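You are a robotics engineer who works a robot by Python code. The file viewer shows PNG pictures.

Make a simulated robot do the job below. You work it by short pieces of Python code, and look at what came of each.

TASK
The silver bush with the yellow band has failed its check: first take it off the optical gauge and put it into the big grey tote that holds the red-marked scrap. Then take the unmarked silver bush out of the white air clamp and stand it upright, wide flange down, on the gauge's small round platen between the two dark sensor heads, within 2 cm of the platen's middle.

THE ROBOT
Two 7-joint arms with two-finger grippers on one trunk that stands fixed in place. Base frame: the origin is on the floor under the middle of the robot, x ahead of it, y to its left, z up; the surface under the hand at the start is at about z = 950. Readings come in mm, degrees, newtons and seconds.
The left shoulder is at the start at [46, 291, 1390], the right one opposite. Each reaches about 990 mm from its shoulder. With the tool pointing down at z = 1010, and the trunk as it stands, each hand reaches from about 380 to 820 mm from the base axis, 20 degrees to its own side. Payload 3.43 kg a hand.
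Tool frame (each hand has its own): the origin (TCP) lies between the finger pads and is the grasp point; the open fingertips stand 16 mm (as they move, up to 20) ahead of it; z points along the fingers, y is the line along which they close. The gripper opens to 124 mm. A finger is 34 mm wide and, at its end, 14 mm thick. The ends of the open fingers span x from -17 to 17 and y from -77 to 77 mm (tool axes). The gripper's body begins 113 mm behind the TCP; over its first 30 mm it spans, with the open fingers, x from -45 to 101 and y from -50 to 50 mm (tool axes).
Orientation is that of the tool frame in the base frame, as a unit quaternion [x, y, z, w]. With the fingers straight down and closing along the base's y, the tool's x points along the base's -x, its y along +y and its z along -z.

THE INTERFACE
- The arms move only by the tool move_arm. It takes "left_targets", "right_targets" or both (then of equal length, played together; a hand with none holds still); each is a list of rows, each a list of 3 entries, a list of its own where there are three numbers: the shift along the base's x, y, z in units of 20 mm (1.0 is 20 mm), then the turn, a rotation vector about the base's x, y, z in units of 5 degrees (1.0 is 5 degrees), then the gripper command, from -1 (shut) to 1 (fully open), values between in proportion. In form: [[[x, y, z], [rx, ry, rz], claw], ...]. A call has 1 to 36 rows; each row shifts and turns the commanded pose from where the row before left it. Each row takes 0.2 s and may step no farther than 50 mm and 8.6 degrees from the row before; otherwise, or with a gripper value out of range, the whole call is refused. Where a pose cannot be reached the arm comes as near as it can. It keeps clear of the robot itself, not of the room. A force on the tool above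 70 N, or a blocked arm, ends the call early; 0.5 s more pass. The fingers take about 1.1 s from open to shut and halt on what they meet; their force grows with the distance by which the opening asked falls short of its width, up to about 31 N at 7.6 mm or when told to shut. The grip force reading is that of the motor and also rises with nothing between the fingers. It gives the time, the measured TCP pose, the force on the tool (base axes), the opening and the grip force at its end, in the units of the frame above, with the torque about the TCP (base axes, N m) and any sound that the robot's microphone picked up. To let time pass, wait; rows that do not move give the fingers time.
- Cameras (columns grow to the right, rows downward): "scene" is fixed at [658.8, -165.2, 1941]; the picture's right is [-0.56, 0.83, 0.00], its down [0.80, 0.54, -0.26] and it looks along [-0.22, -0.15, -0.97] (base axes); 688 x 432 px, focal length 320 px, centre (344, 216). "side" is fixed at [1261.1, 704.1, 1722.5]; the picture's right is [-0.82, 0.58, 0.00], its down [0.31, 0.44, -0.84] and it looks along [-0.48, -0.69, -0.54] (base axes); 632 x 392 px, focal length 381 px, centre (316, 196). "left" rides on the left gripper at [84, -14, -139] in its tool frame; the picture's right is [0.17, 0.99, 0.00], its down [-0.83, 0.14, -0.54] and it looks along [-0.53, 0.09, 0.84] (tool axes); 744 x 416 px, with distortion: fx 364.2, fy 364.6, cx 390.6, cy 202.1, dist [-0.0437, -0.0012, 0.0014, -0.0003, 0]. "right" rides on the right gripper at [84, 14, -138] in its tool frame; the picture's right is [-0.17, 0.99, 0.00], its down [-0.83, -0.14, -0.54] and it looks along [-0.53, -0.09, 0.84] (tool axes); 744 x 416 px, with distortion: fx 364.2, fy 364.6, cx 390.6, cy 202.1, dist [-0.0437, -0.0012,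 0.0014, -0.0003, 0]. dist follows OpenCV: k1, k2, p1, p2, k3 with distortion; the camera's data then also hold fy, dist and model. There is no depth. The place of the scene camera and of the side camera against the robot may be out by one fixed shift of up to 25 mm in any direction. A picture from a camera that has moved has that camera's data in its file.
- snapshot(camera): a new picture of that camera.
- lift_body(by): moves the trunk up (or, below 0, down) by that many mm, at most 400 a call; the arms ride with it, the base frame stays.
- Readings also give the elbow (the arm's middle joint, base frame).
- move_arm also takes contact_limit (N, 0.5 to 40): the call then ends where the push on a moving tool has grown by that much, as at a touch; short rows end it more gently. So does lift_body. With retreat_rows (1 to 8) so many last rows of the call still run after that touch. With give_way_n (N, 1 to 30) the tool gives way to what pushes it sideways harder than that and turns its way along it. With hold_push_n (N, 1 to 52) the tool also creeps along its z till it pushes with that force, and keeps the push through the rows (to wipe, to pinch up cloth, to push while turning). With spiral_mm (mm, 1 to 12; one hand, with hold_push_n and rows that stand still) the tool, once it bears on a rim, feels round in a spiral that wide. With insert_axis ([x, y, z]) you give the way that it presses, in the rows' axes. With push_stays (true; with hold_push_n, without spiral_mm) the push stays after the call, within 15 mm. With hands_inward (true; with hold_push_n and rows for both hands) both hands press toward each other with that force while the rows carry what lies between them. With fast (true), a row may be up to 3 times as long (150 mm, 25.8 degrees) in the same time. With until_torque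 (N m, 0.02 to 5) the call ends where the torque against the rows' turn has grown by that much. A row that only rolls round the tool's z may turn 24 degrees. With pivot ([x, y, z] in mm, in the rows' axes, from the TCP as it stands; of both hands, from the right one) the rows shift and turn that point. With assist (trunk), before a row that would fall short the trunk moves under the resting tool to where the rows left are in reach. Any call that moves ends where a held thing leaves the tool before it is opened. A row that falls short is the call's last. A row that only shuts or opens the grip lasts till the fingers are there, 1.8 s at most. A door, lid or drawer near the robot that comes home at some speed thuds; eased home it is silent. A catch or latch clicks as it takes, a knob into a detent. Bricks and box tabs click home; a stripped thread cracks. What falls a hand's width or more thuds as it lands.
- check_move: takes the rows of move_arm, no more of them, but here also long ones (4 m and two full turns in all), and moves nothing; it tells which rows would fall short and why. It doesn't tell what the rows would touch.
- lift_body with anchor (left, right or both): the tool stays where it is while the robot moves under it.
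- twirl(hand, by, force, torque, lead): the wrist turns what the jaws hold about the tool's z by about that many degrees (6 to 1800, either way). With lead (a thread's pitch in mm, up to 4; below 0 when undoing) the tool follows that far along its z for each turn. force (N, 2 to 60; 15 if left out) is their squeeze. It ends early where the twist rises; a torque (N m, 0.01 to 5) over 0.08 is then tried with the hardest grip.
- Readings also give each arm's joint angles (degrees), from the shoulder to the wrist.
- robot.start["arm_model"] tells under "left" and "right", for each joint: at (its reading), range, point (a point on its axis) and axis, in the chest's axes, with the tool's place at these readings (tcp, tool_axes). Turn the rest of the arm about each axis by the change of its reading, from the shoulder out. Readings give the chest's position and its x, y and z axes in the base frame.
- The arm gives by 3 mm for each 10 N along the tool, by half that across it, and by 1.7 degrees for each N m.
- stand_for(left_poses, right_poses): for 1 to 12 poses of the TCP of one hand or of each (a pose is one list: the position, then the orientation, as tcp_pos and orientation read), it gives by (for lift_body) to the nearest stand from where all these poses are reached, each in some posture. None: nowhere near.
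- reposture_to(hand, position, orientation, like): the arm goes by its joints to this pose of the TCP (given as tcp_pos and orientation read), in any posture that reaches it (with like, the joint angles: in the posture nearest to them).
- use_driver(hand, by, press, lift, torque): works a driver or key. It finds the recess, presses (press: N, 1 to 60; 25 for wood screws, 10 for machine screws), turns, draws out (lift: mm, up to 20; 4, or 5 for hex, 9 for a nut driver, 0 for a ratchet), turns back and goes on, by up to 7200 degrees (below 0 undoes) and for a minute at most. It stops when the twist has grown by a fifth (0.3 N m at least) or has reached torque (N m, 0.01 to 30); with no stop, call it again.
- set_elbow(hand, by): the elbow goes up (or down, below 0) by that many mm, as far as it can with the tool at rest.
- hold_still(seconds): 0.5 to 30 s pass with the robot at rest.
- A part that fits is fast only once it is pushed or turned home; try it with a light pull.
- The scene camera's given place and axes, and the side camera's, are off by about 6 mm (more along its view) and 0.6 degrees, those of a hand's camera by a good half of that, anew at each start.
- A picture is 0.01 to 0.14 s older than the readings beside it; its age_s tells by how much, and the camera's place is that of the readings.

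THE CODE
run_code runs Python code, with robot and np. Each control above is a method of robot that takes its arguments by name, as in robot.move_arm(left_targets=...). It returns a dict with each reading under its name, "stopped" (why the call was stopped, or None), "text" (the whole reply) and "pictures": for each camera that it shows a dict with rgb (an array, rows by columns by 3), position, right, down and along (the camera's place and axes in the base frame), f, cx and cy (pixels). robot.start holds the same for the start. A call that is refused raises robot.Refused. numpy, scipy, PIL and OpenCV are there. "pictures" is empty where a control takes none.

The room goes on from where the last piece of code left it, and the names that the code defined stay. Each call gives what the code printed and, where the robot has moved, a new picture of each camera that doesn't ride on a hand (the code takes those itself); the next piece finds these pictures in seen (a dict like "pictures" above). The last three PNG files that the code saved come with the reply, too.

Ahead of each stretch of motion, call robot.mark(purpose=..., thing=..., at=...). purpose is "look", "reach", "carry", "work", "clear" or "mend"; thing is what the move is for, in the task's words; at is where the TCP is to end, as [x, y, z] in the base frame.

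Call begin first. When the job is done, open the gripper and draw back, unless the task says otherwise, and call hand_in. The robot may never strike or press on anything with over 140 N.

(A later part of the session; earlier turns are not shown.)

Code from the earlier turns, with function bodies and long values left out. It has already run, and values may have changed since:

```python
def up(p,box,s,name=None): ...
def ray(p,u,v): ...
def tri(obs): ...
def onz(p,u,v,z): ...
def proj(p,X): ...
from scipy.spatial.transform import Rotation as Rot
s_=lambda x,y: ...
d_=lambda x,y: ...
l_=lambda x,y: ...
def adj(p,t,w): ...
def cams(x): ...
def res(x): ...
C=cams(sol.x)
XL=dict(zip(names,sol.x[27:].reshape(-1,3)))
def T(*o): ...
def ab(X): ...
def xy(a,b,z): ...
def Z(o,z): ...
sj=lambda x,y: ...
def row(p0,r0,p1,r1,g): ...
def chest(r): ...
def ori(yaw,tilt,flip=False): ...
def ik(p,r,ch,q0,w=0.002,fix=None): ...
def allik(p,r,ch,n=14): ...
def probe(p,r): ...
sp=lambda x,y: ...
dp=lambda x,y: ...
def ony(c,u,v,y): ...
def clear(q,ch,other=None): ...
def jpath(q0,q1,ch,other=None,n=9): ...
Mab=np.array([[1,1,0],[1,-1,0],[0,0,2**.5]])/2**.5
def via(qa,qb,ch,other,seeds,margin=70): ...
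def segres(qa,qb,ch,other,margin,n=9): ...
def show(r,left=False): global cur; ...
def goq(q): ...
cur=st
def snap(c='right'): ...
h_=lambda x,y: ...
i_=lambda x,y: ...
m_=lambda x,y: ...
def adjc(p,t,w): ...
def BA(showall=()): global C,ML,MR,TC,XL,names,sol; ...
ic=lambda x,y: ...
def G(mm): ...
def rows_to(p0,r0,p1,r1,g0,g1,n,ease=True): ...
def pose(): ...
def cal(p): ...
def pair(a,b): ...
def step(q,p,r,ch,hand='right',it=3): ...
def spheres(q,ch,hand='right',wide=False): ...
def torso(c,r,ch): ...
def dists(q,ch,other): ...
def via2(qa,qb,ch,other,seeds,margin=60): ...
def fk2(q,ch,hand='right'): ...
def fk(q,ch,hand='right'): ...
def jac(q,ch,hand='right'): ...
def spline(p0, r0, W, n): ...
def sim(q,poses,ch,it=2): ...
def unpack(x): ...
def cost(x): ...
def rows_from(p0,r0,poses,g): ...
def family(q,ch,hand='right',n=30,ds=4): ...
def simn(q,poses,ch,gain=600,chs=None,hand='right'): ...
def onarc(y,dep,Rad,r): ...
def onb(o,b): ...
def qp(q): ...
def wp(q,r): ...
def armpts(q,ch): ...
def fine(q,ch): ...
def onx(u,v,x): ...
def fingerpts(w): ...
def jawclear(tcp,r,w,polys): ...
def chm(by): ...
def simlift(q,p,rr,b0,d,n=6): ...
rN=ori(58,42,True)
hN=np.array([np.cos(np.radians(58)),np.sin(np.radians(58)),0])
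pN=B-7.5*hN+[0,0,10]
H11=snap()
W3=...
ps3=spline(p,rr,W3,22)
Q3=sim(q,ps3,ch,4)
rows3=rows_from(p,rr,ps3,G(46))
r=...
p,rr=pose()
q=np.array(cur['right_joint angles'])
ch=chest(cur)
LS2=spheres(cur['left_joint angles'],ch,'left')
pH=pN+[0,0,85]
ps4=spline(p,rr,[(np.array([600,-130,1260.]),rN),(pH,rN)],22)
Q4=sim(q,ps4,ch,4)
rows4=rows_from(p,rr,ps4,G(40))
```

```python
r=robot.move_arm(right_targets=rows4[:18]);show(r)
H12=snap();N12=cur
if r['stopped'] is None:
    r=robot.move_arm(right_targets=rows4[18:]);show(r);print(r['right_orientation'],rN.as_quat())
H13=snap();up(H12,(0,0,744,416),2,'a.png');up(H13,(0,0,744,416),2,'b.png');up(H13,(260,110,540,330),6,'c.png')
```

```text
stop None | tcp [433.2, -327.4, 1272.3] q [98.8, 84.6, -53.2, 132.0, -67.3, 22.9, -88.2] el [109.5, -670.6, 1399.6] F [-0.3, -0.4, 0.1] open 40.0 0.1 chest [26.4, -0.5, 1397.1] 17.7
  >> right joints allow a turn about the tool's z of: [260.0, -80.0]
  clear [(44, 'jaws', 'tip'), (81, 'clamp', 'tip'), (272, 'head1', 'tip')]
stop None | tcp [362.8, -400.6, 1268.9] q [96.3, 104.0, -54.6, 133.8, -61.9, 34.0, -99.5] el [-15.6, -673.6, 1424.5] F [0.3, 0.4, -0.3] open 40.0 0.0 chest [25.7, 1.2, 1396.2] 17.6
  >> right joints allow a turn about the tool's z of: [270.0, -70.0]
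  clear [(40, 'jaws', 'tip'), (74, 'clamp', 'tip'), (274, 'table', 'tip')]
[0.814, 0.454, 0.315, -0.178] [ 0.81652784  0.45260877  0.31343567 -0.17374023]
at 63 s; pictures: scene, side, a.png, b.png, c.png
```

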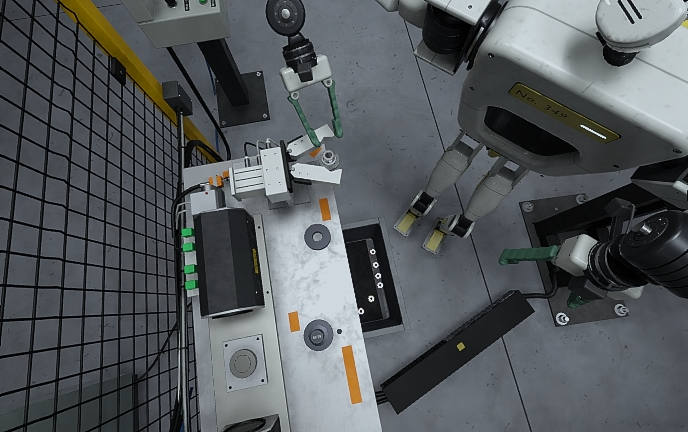

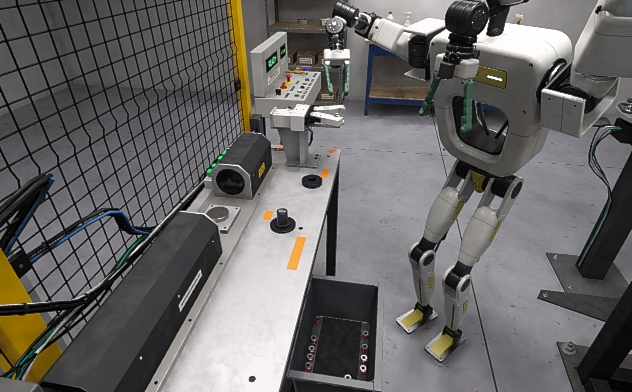

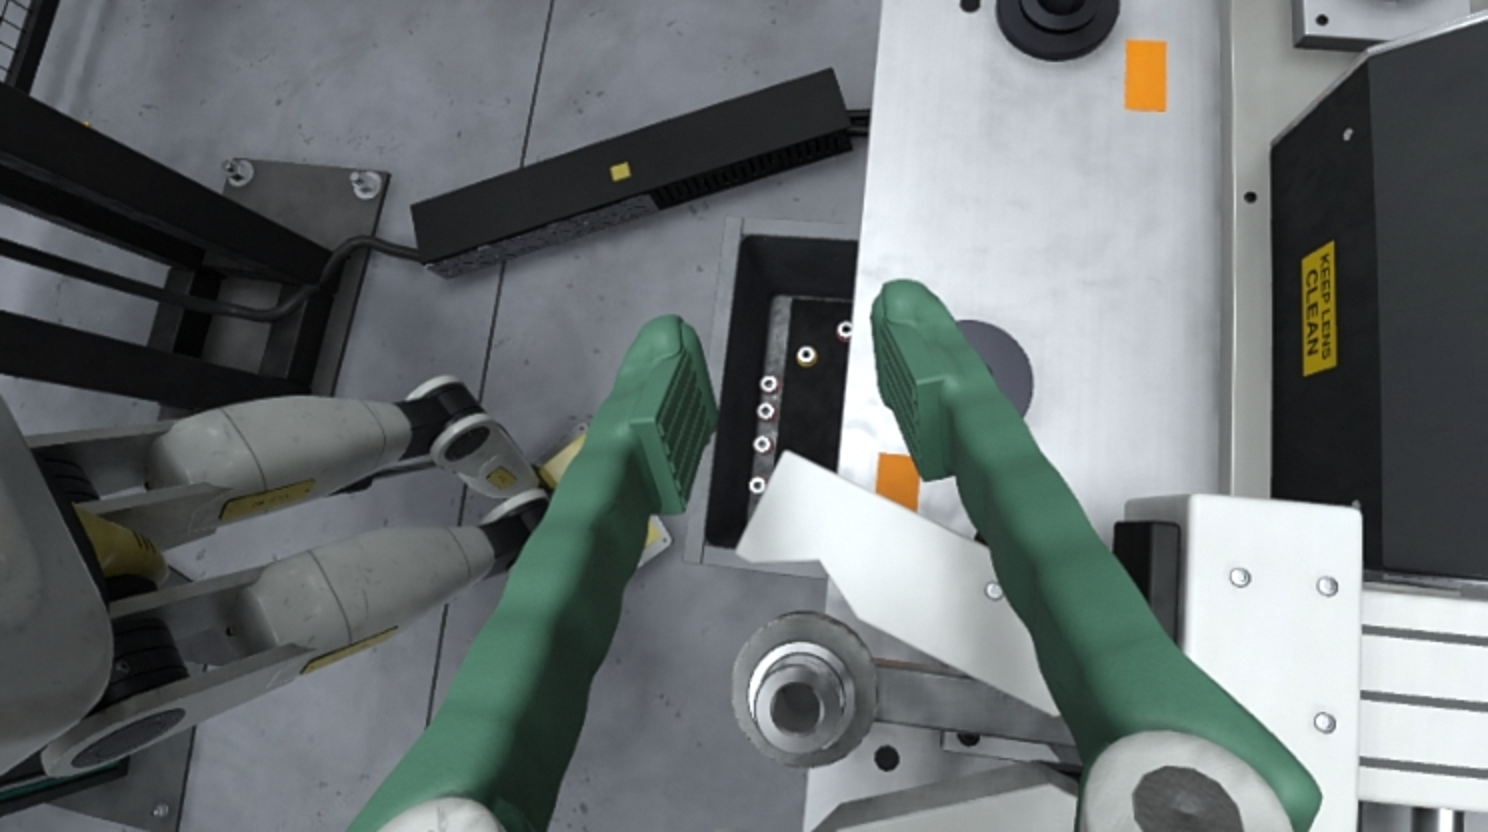

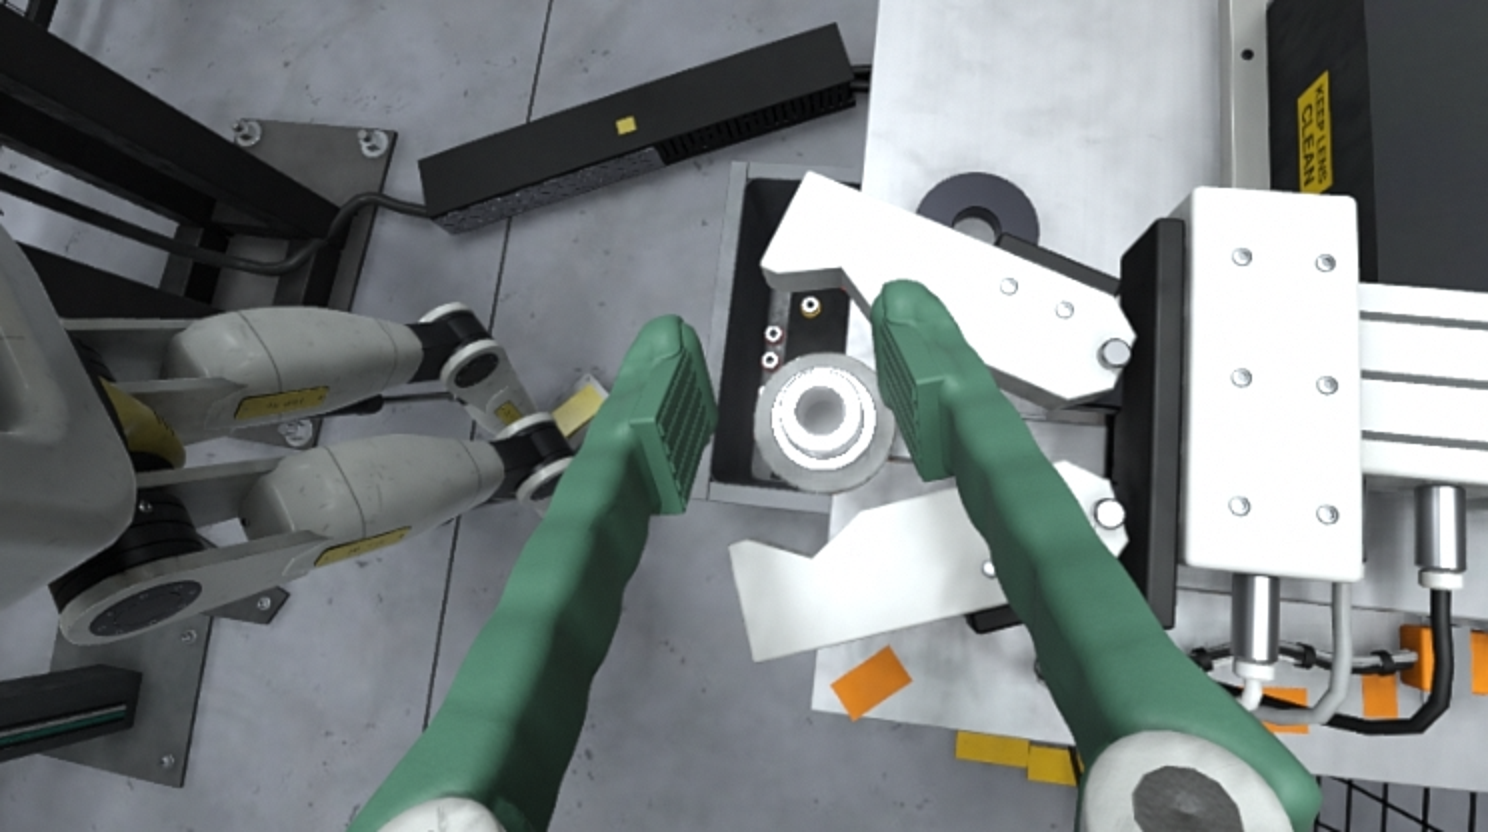

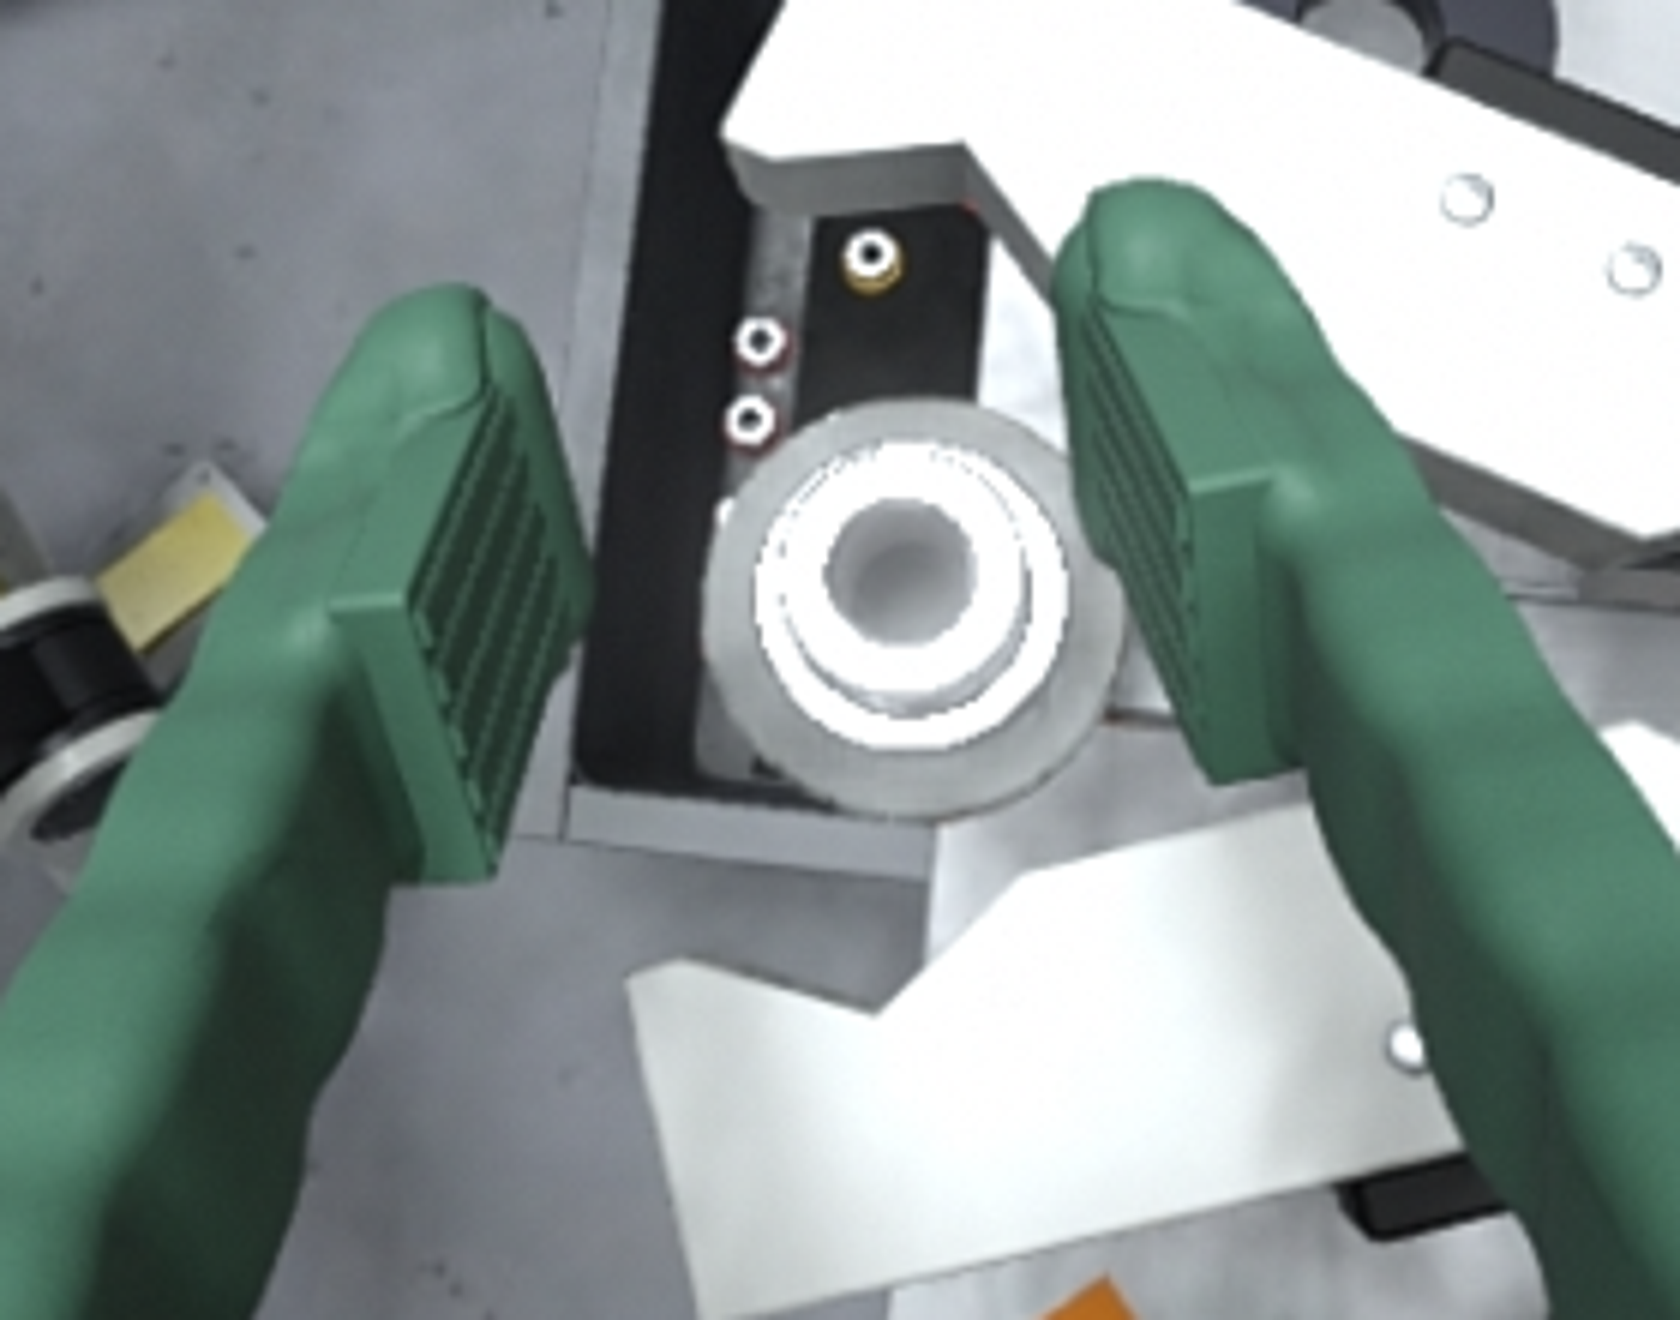

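```python
c12,c13=cal(H12),cal(H13)
def t2(a,b): return tri([(c12,a[0]/2,a[1]/2),(c13,b[0]/2,b[1]/2)])
for n,a,b in [('top',(797,708),(820.3,410.7)),('seat',(804,690),(825,423)),('apex',(820,561),(841.5,267.5)),('tip',(736,551),(760,264)),('corner',(784,450),(808,171)),('c6',(1240,577),(1241.5,256.5)),('c5',(1327,586),(1325.5,262.5)),('c3',(1324.5,722),(1327,385))]:
    X,e=t2(a,b);print(n,X,ab(X),e,XL.get(n))
print(tri([(c13,820.3/2,410.7/2),(C['S'],328.6,155),(C['D'],337.3,115.2)]))
up(H12,(350,290,460,400),10,'a.png')
Rt=Rot.from_quat(cur['right_orientation']).as_matrix();print(Rt.T@(H13['position']-cur['right_tcp_pos']))
```

```text
top [ 370.8 -392.8 1176.6] [ -15.6  539.9 1176.6] [0.2, 0.2] None
seat [ 370.4 -393.1 1147.4] [ -16.1  539.9 1147.4] [0.3, 0.3] None
apex [ 408.4 -359.6 1185. ] [  34.5  543.1 1185. ] [0.1, 0.1] None
tip [ 387.7 -339.  1183.3] [  34.4  513.9 1183.3] [0.0, 0.0] None
corner [ 422.6 -323.  1184.5] [  70.4  527.2 1184.5] [0.4, 0.4] None
c6 [ 506.5 -444.  1195.2] [  44.2  672.1 1195.2] [0.0, 0.0] [ 505.45636448 -445.05030157 1192.60903289]
c5 [ 524.7 -462.3 1195.5] [  44.1  697.9 1195.5] [0.2, 0.2] [ 523.64446295 -463.5314141  1193.18577462]
c3 [ 496.7 -490.6 1195.2] [   4.3  698.1 1195.2] [0.1, 0.1] [ 495.34320632 -492.18280628 1193.43030426]
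(array([ 370. , -393.4, 1172.9]), [1.5, 2.4, 1.5])
[  84.05354449   14.56391762 -139.20382165]
at 63 s; pictures: a.png
```

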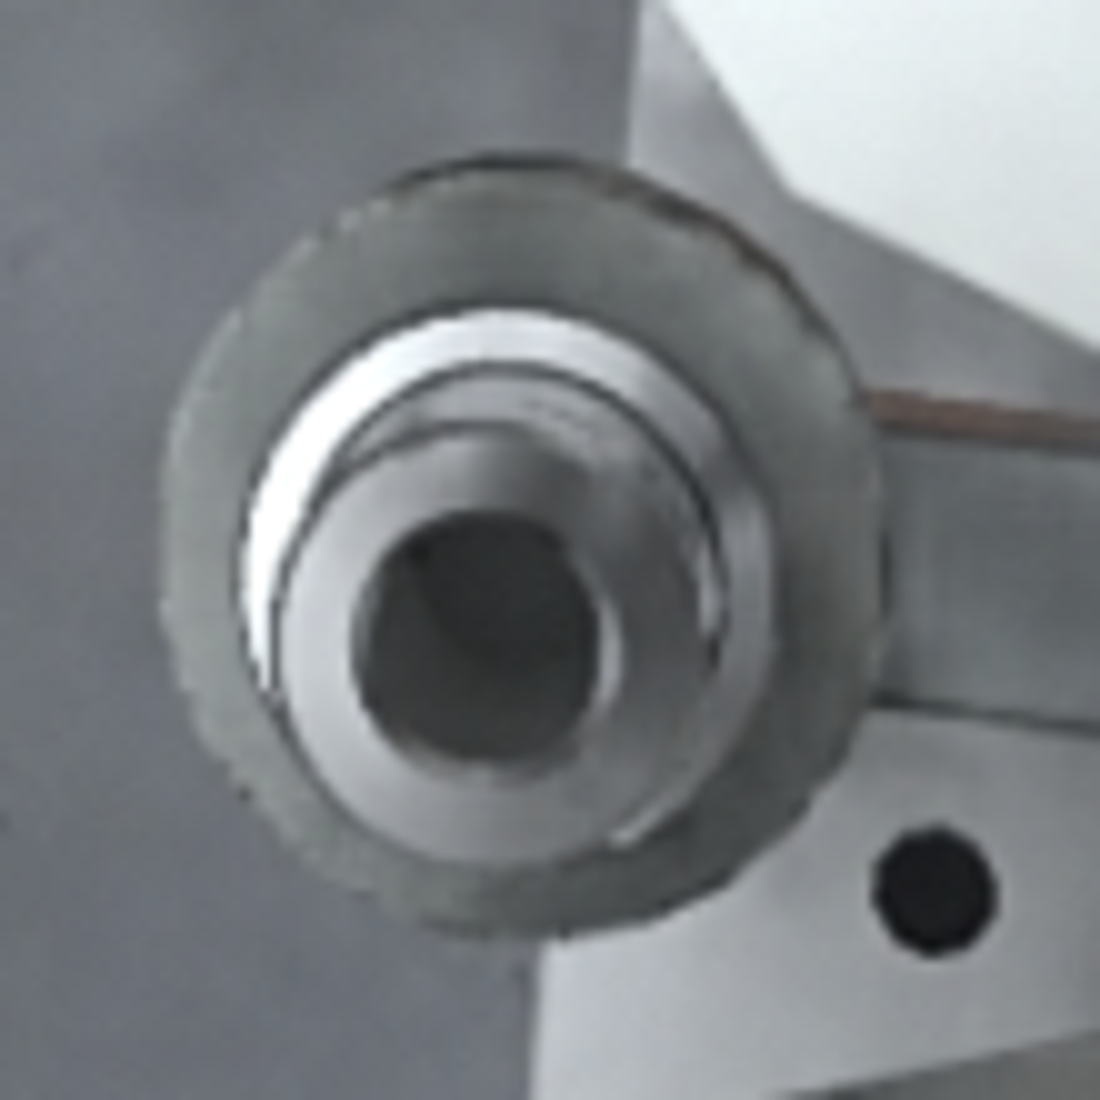

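```python
Bt,e=tri([(c12,398.5,354.8),(c13,260+901/6,110+572/6)]);print(Bt,e)
print('neck',np.linalg.norm(onz(c12,378,354.8,1177)-onz(c12,419.5,354.8,1177)),np.linalg.norm(onz(c13,260+782/6,205.3,1177)-onz(c13,260+1022/6,205.3,1177)))
print('flange',np.linalg.norm(onz(c13,260+757/6,209,1157)-onz(c13,260+1068/6,209,1157)))
zj=1184.5
JL=np.array([onz(c13,u/2,v/2,zj)[:2] for u,v in[(808,171),(760,264),(777,273),(841.5,267.5)]]+[onz(c12,857/2,619/2,zj)[:2]]+[onz(c13,u/2,v/2,zj)[:2] for u,v in[(1068,399),(1120,300)]])
JR=np.array([onz(c13,u/2,v/2,zj)[:2] for u,v in[(754,661),(729,547),(746,540),(812,558),(861,512),(1063,461),(1110,570)]])
print((JL@Mab[:2,:2].T).round(),(JR@Mab[:2,:2].T).round())
p,rr=pose()
print([(o,jawclear(Bt-o*hN+[0,0,8.5],rr,40,[JL,JR])) for o in (4,5,6,7,8,9)])
pN=Bt-7*hN+[0,0,8.5];print(pN)
rows=rows_to(p,rr,pN+[0,0,28],rr,G(40),G(40),4)+[[[0,0,-.35],[0,0,0],G(40)]]*4
print(robot.check_move(right_targets=rows)['text'])
```

```text
[ 370.8 -393.  1177.9] [0.2, 0.2]
neck 28.181021982887746 28.116898833263974
flange 39.26894447270002
[[ 70. 528.]
 [ 34. 514.]
 [ 31. 521.]
 [ 35. 543.]
 [ 17. 557.]
 [ -5. 622.]
 [ 30. 638.]] [[-101.  527.]
 [ -66.  515.]
 [ -63.  520.]
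 [ -66.  543.]
 [ -49.  558.]
 [ -26.  622.]
 [ -59.  638.]]
[(4, 4.2), (5, 5.1), (6, 5.9), (7, 6.8), (8, 7.6), (9, 8.5)]
[ 367.09056515 -398.93633667 1186.4       ]
every row is in reach
at 63 s; pictures: scene, side
```

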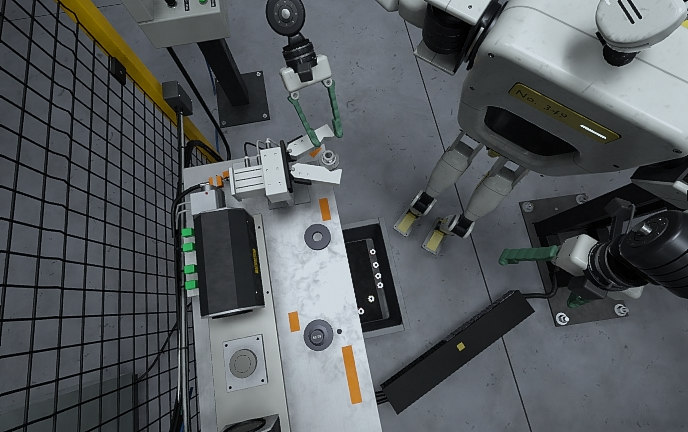

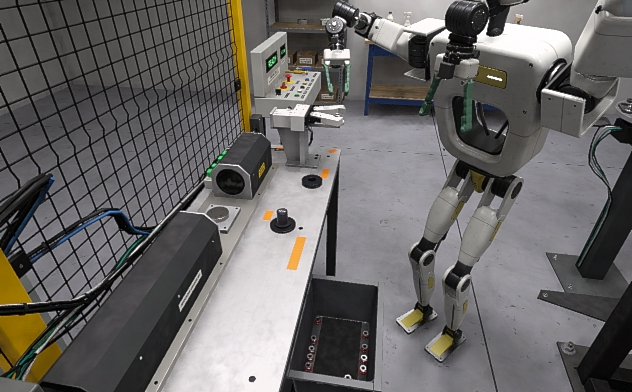

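```python
pN=np.array([370.8,-393,1176])-7.5*hN+[0,0,8.2]
robot.mark(purpose='reach',thing='unmarked silver bush',at=[float(v) for v in pN])
r=robot.move_arm(right_targets=rows_to(p,rr,pN+[0,0,30],rr,G(40),G(40),5));show(r)
H14=snap();c14=cal(H14);up(H14,(260,110,540,330),6,'a.png')
print((proj(c14,[370.8,-393,1176])-[260,110])*6,pN)
```

```text
stop None | tcp [366.9, -398.9, 1213.4] q [94.3, 104.9, -65.5, 134.8, -54.6, 26.5, -104.5] el [-22.7, -670.2, 1421.1] F [-0.2, 0.3, 0.0] open 40.0 0.0 chest [26.0, -0.5, 1397.6] 17.5
  >> right joints allow a turn about the tool's z of: [270.0, -60.0]
  clear [(-15, 'jaws', 'tip'), (47, 'clamp', 'fing'), (219, 'table', 'tip')]
[835.36697142 517.00674718] [ 366.82560552 -399.36036072 1184.2       ]
at 64 s; pictures: scene, side, a.png
```

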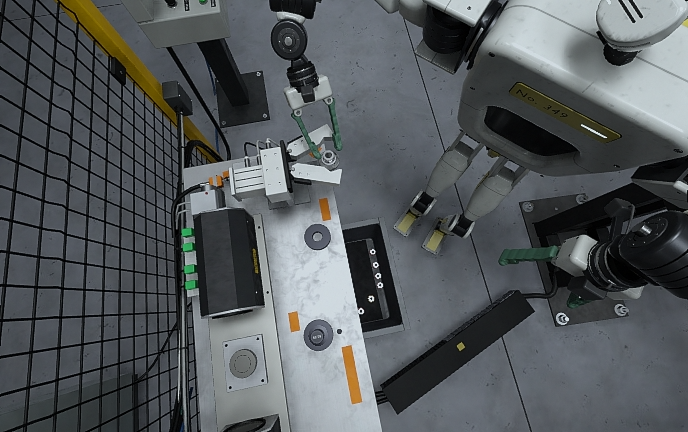

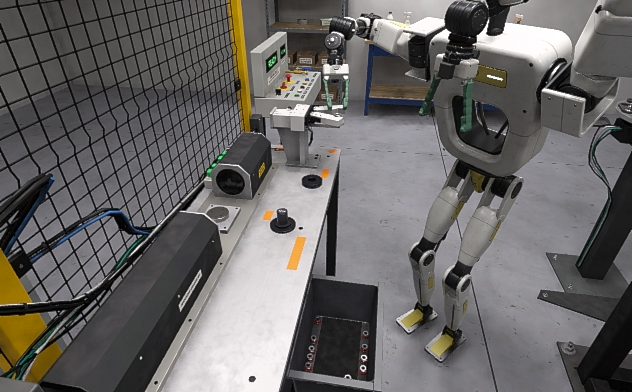

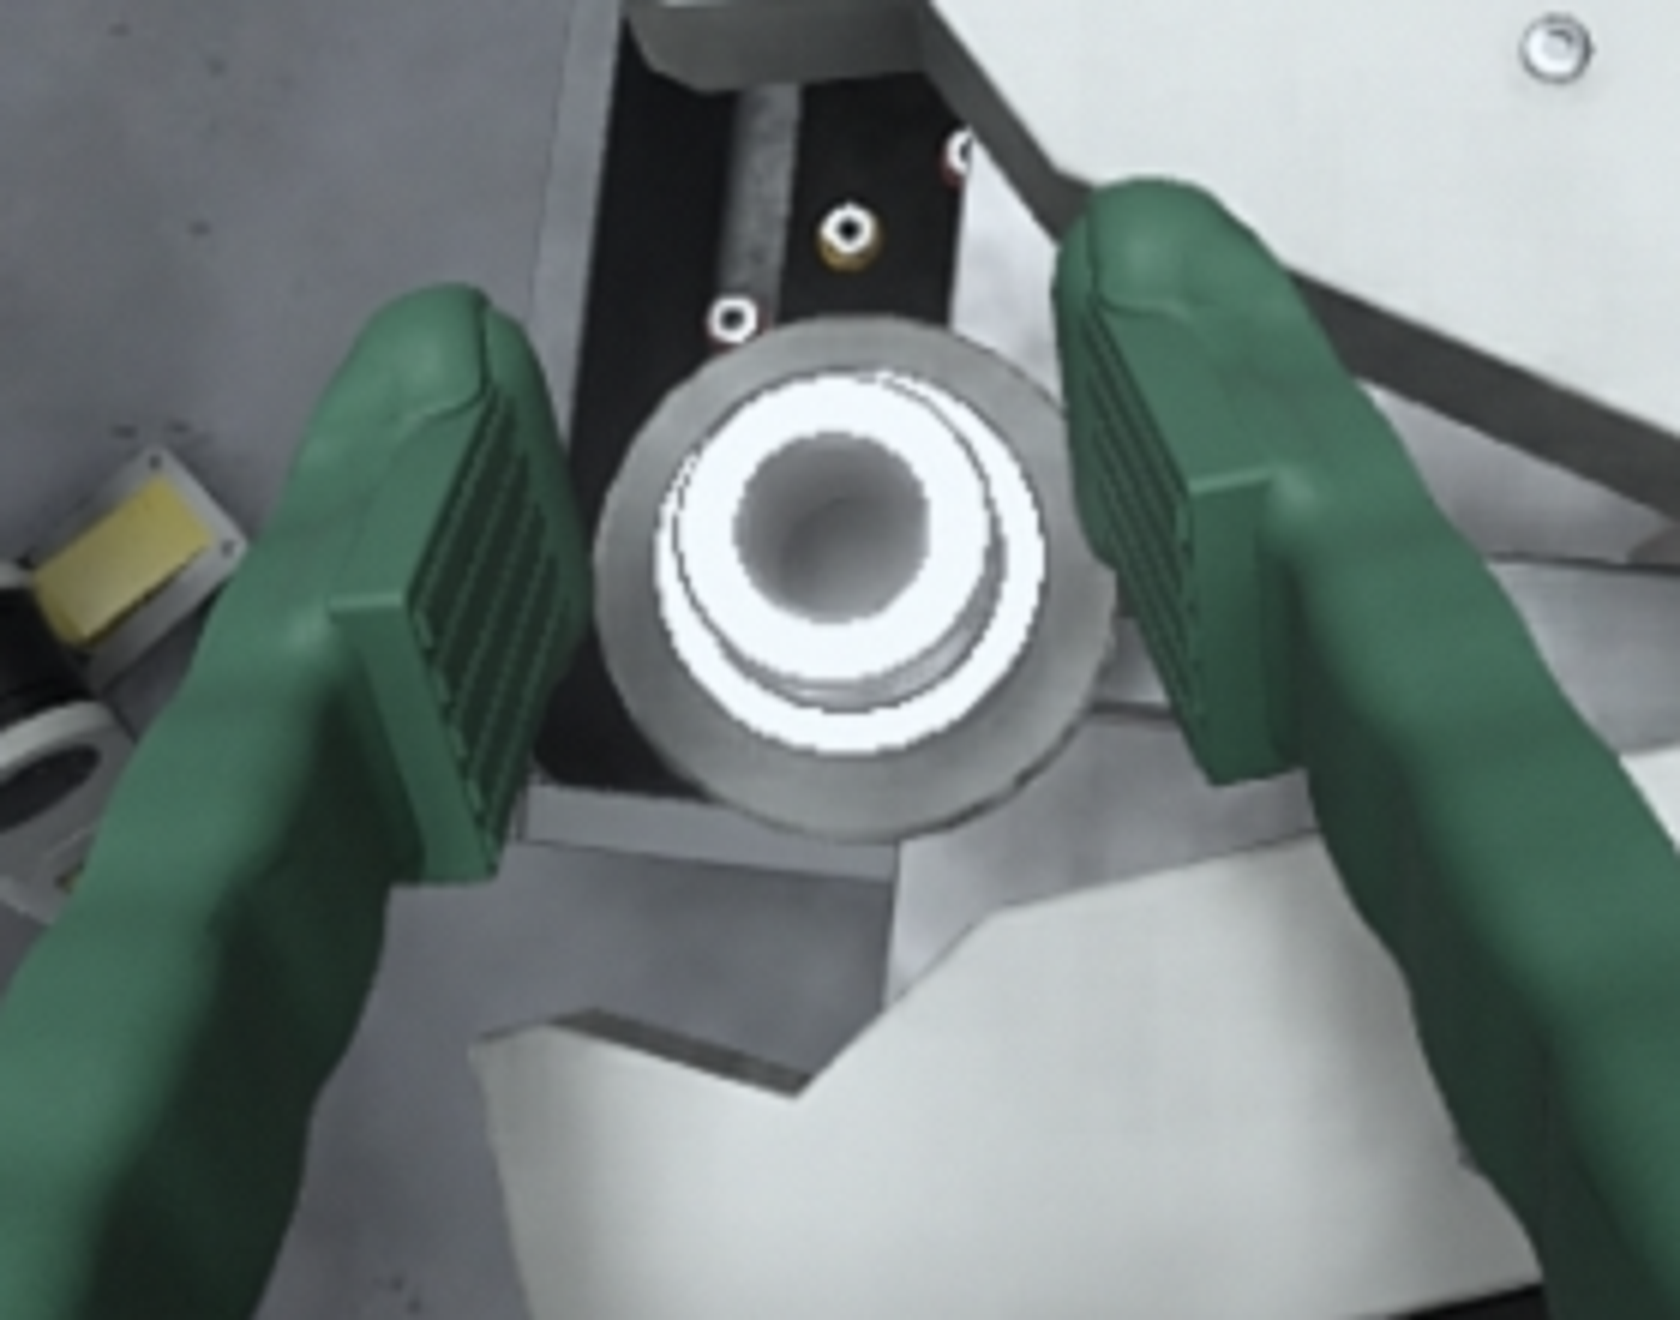

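```python
Bt=onz(c14,260+832/6,110+526/6,1176);pN=Bt-7.7*hN+[0,0,8.5];print(Bt,pN)
p,rr=pose()
r=robot.move_arm(right_targets=rows_to(p,rr,pN,rr,G(40),G(40),5),contact_limit=4);show(r)
if r['stopped'] is None:
    r=robot.move_arm(right_targets=[[[0,0,0],[0,0,0],-1]]);show(r)
H15=snap();up(H15,(200,80,620,416),4,'a.png')
```

```text
[ 370.  -393.5 1176. ] [ 365.91962167 -400.02997034 1184.5       ]
stop None | tcp [366.7, -401.0, 1184.9] q [91.5, 105.3, -69.9, 134.7, -50.4, 23.2, -107.7] el [-21.9, -670.2, 1422.8] F [-0.8, -0.3, -0.5] open 40.0 0.1 chest [26.0, -0.4, 1397.6] 17.5
  >> right joints allow a turn about the tool's z of: [280.0, -60.0]
  clear [(-35, 'jaws', 'tip'), (38, 'clamp', 'fing'), (189, 'table', 'tip')]
stop None | tcp [366.7, -401.0, 1184.9] q [91.5, 105.3, -69.9, 134.6, -50.4, 23.2, -107.7] el [-21.9, -670.2, 1422.8] F [0.4, -0.4, 0.3] open 29.1 30.4 chest [26.0, -0.4, 1397.6] 17.5
  >> right joints allow a turn about the tool's z of: [280.0, -60.0]
  clear [(-35, 'jaws', 'tip'), (37, 'clamp', 'fing'), (189, 'table', 'tip')]
at 67 s; pictures: scene, side, a.png
```

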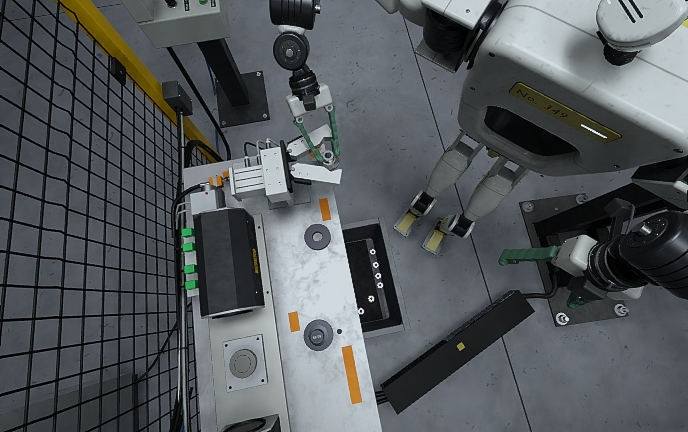

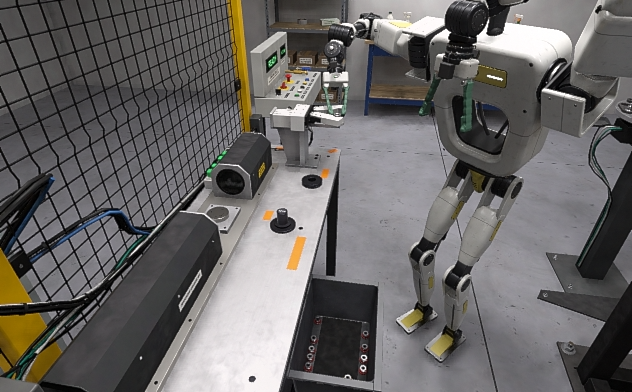

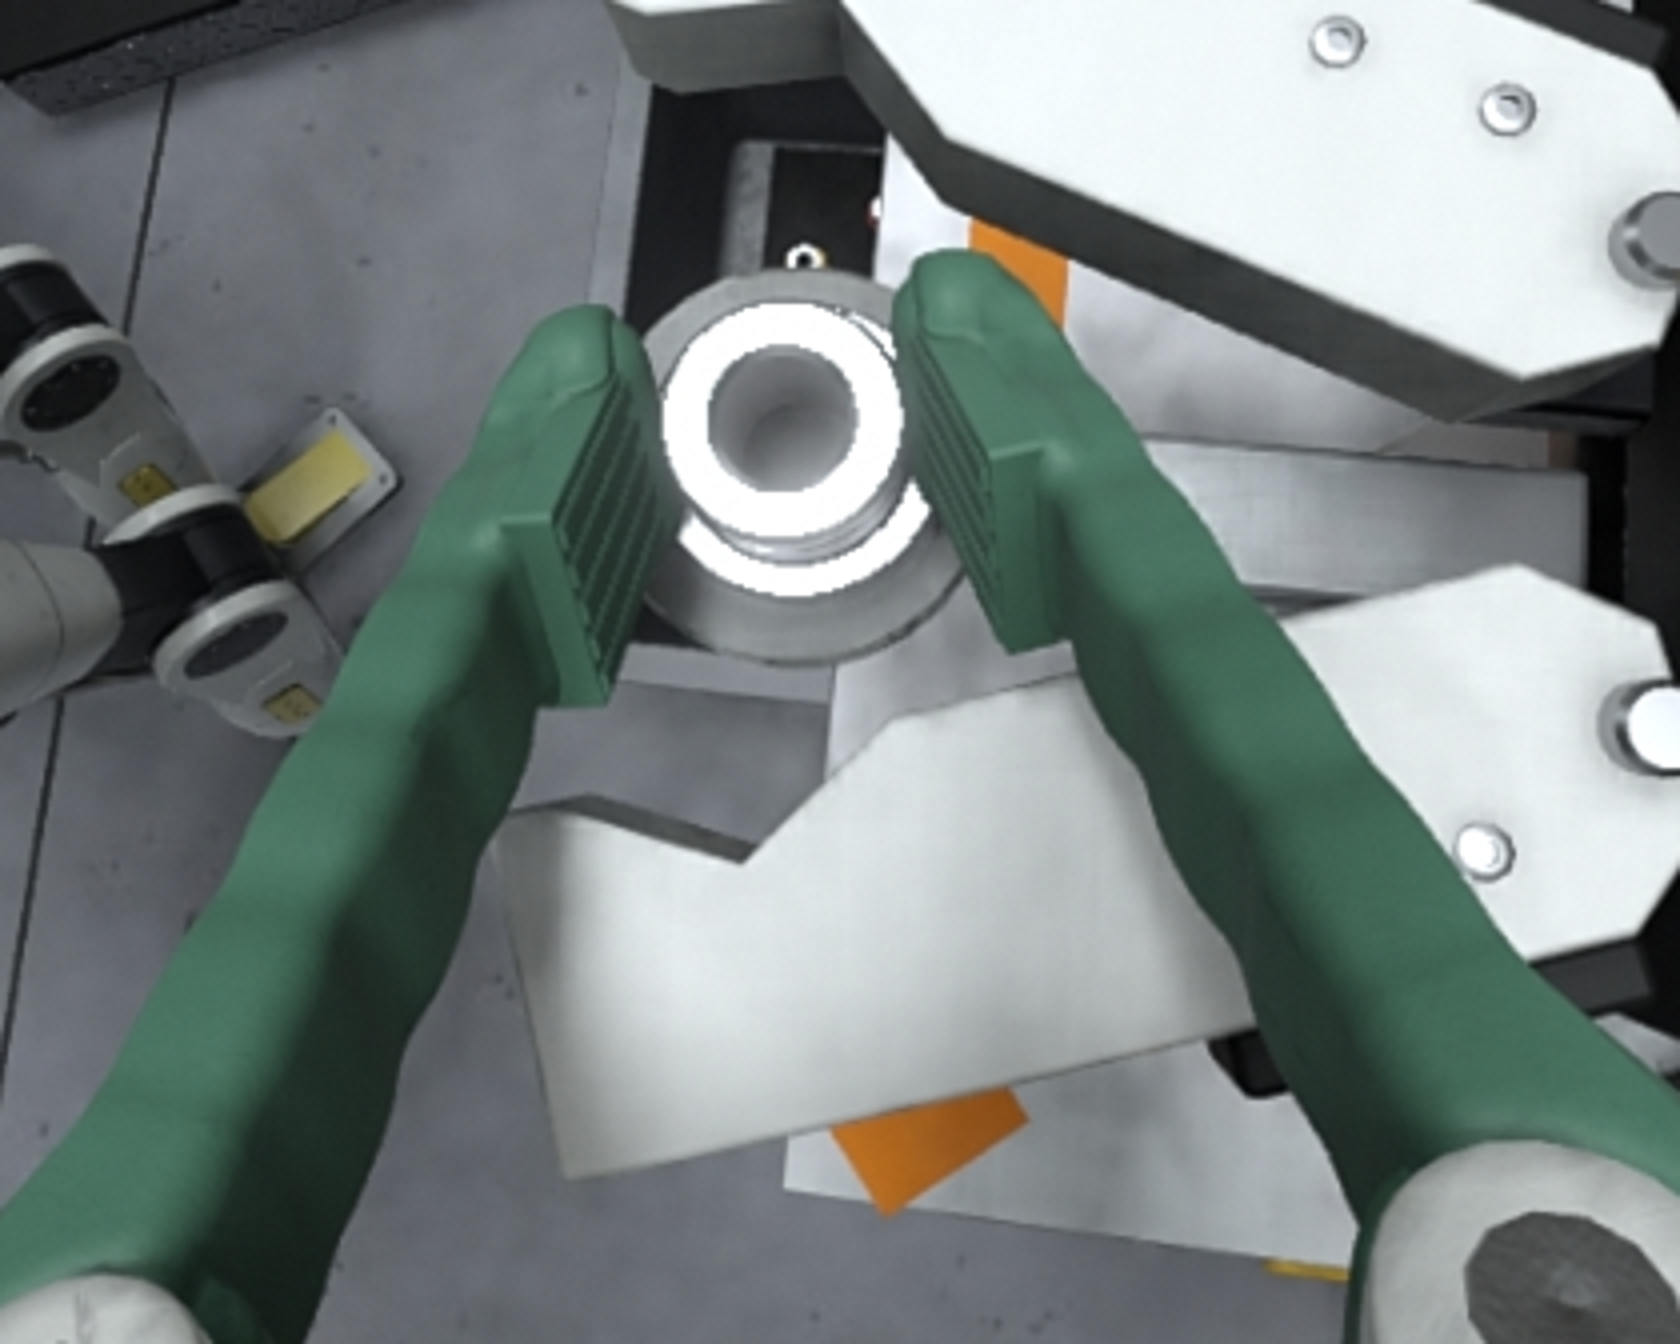

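```python
GRASP2=cur
p,rr=pose();q=np.array(cur['right_joint angles']);ch=chest(cur);LS2=spheres(cur['left_joint angles'],ch,'left')
qL=sim(q,spline(p,rr,[(p+[0,0,80],rr)],5),ch)[-1]
pPH=np.array([912,-287,1195.]);rP=ori(-3,42,True)
qP,e=ik(pPH,rP,ch,[120,10,-112,45,-30,10,-45],fix=2);print(qP.round(),e);jpath(qL,qP,ch,LS2,9)
ps5=spline(p+[0,0,45],rr,[(p+[25,20,100],rr),(np.array([640,-290,1275.]),ori(28,42,True)),(pPH,rP)],22);Q5=sim(q,ps5,ch,4)
for (p_,r_),b in list(zip(ps5,Q5))[1::2]: print(p_.round(),b.round(),fk(b,ch)[2][3].round(),clear(b,ch,LS2)[:2],fine(b,ch))
for q3 in(-70,-85,-100):
  for by in (-60,-85):
    qq,e=ik(np.array([928.5,-292.5,1032]),rP,chm(by),[119,17,q3,40,-44,-6,-65],fix=2);print(q3,by,qq.round(),round(e,1),clear(qq,chm(by)),fine(qq,chm(by)))
```

```text
[ 117.   12. -112.   34.  -49.    1.  -58.] 0.0020912601676928385
[ 367. -401. 1265.] dev 0 z [ 0.35  0.57 -0.74] el [ -13. -672. 1421.] [(36, 'jaws', 'tip'), (69, 'clamp', 'tip'), (270, 'table', 'tip')]
[ 454. -397. 1262.] dev 16 z [ 0.38  0.62 -0.68] el [  64. -677. 1404.] [(25, 'clamp', 'tip'), (33, 'jaws', 'tip'), (214, 'head1', 'tip')]
[ 538. -387. 1242.] dev 21 z [ 0.39  0.64 -0.66] el [ 140. -666. 1393.] [(27, 'clamp', 'fing'), (33, 'jaws', 'tip'), (161, 'head1', 'tip')]
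[ 616. -369. 1212.] dev 29 z [ 0.4   0.61 -0.68] el [ 213. -639. 1390.] [(46, 'clamp', 'fing'), (66, 'jaws', 'fing'), (108, 'head1', 'tip')]
[ 687. -349. 1177.] dev 49 z [ 0.42  0.54 -0.73] el [ 279. -598. 1392.] [(58, 'head1', 'tip'), (61, 'clamp', 'body'), (103, 'jaws', 'body')]
[ 750. -330. 1147.] dev 69 z [ 0.44  0.44 -0.78] el [ 336. -545. 1400.] [(13, 'head1', 'tip'), (101, 'clamp', 'wr'), (133, 'jaws', 'up')]
[ 808. -315. 1134.] dev 74 z [ 0.49  0.3  -0.82] el [ 380. -483. 1412.] [(7, 'head1', 'tip'), (121, 'plug', 'tip'), (131, 'clamp', 'up')]
[ 862. -303. 1147.] dev 54 z [ 0.56  0.13 -0.82] el [ 410. -413. 1426.] [(51, 'head1', 'fing'), (147, 'jaws', 'up'), (148, 'plug', 'tip')]
[ 912. -287. 1195.] dev 0 z [ 0.67 -0.04 -0.74] el [ 425. -339. 1441.] [(116, 'head1', 'fing'), (139, 'head2', 'tip'), (163, 'jaws', 'up')]
[ 382. -388. 1268.] [ 97.  99. -55. 133. -63.  31. -98.] [  14. -675. 1416.] [(39, 'jaws', 'tip'), (70, 'clamp', 'tip')] (256, 'jaws')
[ 409. -370. 1304.] [100.  90. -49. 130. -71.  30. -91.] [  69. -676. 1410.] [(75, 'jaws', 'tip'), (89, 'clamp', 'tip')] (250, 'jaws')
[ 453. -348. 1322.] [103.  80. -47. 127. -77.  24. -84.] [ 135. -667. 1406.] [(93, 'jaws', 'tip'), (97, 'clamp', 'tip')] (234, 'jaws')
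[ 513. -324. 1317.] [104.  70. -49. 123. -80.  12. -77.] [ 199. -646. 1402.] [(107, 'jaws', 'tip'), (108, 'clamp', 'tip')] (213, 'jaws')
[ 583. -303. 1296.] [103.  61. -54. 116. -80.  -2. -71.] [ 257. -614. 1395.] [(127, 'clamp', 'fing'), (129, 'jaws', 'fing')] (184, 'jaws')
[ 655. -287. 1270.] [103.  51. -59. 106. -79. -14. -67.] [ 307. -575. 1386.] [(132, 'clamp', 'up'), (133, 'jaws', 'up')] (149, 'clamp')
[ 722. -280. 1247.] [103.  43. -62.  93. -76. -22. -67.] [ 344. -535. 1381.] [(106, 'clamp', 'up'), (118, 'jaws', 'up')] (118, 'clamp')
[ 782. -279. 1229.] [103.  36. -65.  79. -72. -27. -70.] [ 373. -495. 1380.] [(96, 'head1', 'tip'), (99, 'clamp', 'up')] (102, 'clamp')
[ 835. -281. 1215.] [104.  29. -68.  64. -66. -29. -74.] [ 396. -453. 1383.] [(94, 'head1', 'tip'), (104, 'clamp', 'up')] (105, 'clamp')
[ 879. -284. 1203.] [106.  22. -71.  48. -60. -28. -79.] [ 414. -405. 1391.] [(105, 'head1', 'tip'), (115, 'clamp', 'up')] (116, 'clamp')
[ 912. -287. 1195.] [108.  13. -72.  28. -55. -24. -86.] [ 427. -347. 1402.] [(116, 'head1', 'fing'), (136, 'clamp', 'up')] (133, 'jaws')
-70 -60 [104.  15. -70.  32. -45. -27. -90.] 0.0 [(9, 'jaws', 'up'), (15, 'clamp', 'up'), (18, 'head1', 'body')] (12, 'jaws')
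-70 -85 [108.  18. -70.  39. -49. -29. -86.] 0.0 [(-8, 'clamp', 'up'), (-6, 'jaws', 'up'), (18, 'head1', 'body')] (0, 'jaws')
-85 -60 [108.  15. -85.  32. -46. -18. -79.] 0.0 [(18, 'head1', 'body'), (28, 'jaws', 'up'), (30, 'clamp', 'up')] (29, 'clamp')
-85 -85 [113.  18. -85.  39. -49. -20. -75.] 0.0 [(10, 'clamp', 'up'), (16, 'jaws', 'up'), (18, 'head1', 'body')] (12, 'clamp')
-100 -60 [ 112.   14. -100.   34.  -44.   -9.  -67.] 0.0 [(18, 'head1', 'body'), (37, 'table', 'tip'), (44, 'jaws', 'up')] (49, 'clamp')
-100 -85 [ 117.   17. -100.   40.  -46.  -11.  -64.] 0.0 [(18, 'head1', 'body'), (30, 'clamp', 'up'), (37, 'jaws', 'up')] (41, 'clamp')
at 67 s; pictures: none, as the robot has not moved
```

```python
robot.mark(purpose='carry',thing='unmarked silver bush',at=[928.5,-292.5,1032])
ps5=[(p+[0,0,z],rr) for z in (6,18,34,52)]+spline(p+[0,0,52],rr,[(p+[28,20,108],rr),(np.array([570,-290,1330.]),ori(35,42,True))],11)
rows5=rows_from(p,rr,ps5,-1);txt=robot.check_move(right_targets=rows5)['text'];print(txt)
pPH=np.array([905,-287,1195.]);qP,e=ik(pPH,rP,ch,[120,10,-114,45,-30,10,-45],fix=2)
def minclear(qa,qb): return min(clear(np.array(qa)+(qb-np.array(qa))*s,ch,LS2)[0] for s in np.linspace(0,1,13))
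print(qP.round(),minclear(sim(q,ps5,ch,4)[-1],qP))
if 'every row' in txt:
    r=robot.move_arm(right_targets=rows5);show(r)
    m=minclear(r['right_joint angles'],qP);print(m);jpath(r['right_joint angles'],qP,ch,LS2,7)
    if r['stopped'] is None and r['right_opening']>25 and m[0]>45: r=goq(qP)
H16=snap();up(H16,(200,80,620,416),4,'a.png')
```

```text
every row is in reach
[ 118.   13. -114.   39.  -48.    0.  -55.] (84, 'head1', 'tip')
stop None | tcp [569.1, -290.2, 1329.2] q [125.1, 62.5, -77.0, 118.3, -72.6, 4.2, -63.3] el [239.7, -616.3, 1461.5] F [-0.2, 0.1, -1.1] open 29.1 30.9 chest [25.2, -0.3, 1397.6] 17.4
  >> right joints allow a turn about the tool's z of: [230.0, -110.0]
  clear [(153, 'clamp', 'fing'), (155, 'jaws', 'tip'), (252, 'head1', 'tip')]
(84, 'head1', 'tip')
[ 569. -290. 1328.] dev 0 z [ 0.54  0.38 -0.75] el [ 239. -618. 1461.] [(153, 'clamp', 'fing'), (154, 'jaws', 'tip'), (251, 'head1', 'tip')]
[ 633. -272. 1304.] dev 18 z [ 0.51  0.39 -0.77] el [ 284. -585. 1466.] [(174, 'jaws', 'fing'), (176, 'clamp', 'fing'), (212, 'head1', 'tip')]
[ 696. -261. 1271.] dev 29 z [ 0.5   0.35 -0.79] el [ 324. -547. 1468.] [(163, 'head1', 'tip'), (179, 'jaws', 'up'), (192, 'clamp', 'body')]
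[ 755. -259. 1235.] dev 35 z [ 0.51  0.29 -0.81] el [ 359. -503. 1467.] [(115, 'head1', 'tip'), (173, 'jaws', 'up'), (182, 'plug', 'tip')]
[ 809. -265. 1205.] dev 35 z [ 0.54  0.19 -0.82] el [ 387. -455. 1463.] [(86, 'head1', 'tip'), (160, 'plug', 'tip'), (171, 'jaws', 'up')]
[ 859. -276. 1189.] dev 25 z [ 0.6   0.08 -0.8 ] el [ 408. -405. 1457.] [(90, 'head1', 'tip'), (162, 'head2', 'tip'), (167, 'plug', 'tip')]
[ 905. -287. 1195.] dev 0 z [ 0.67 -0.04 -0.74] el [ 422. -353. 1449.] [(113, 'head1', 'fing'), (143, 'head2', 'tip'), (167, 'jaws', 'up')]
stop None | tcp [905.8, -286.2, 1196.8] q [117.2, 13.9, -109.7, 38.6, -49.8, -2.5, -57.6] el [421.5, -352.7, 1445.1] F [-0.2, -0.5, -1.3] open 29.1 30.1 chest [25.6, -0.9, 1397.2] 17.6
  clear [(114, 'head1', 'tip'), (145, 'head2', 'tip'), (164, 'jaws', 'up')]
at 74 s; pictures: scene, side, a.png
```

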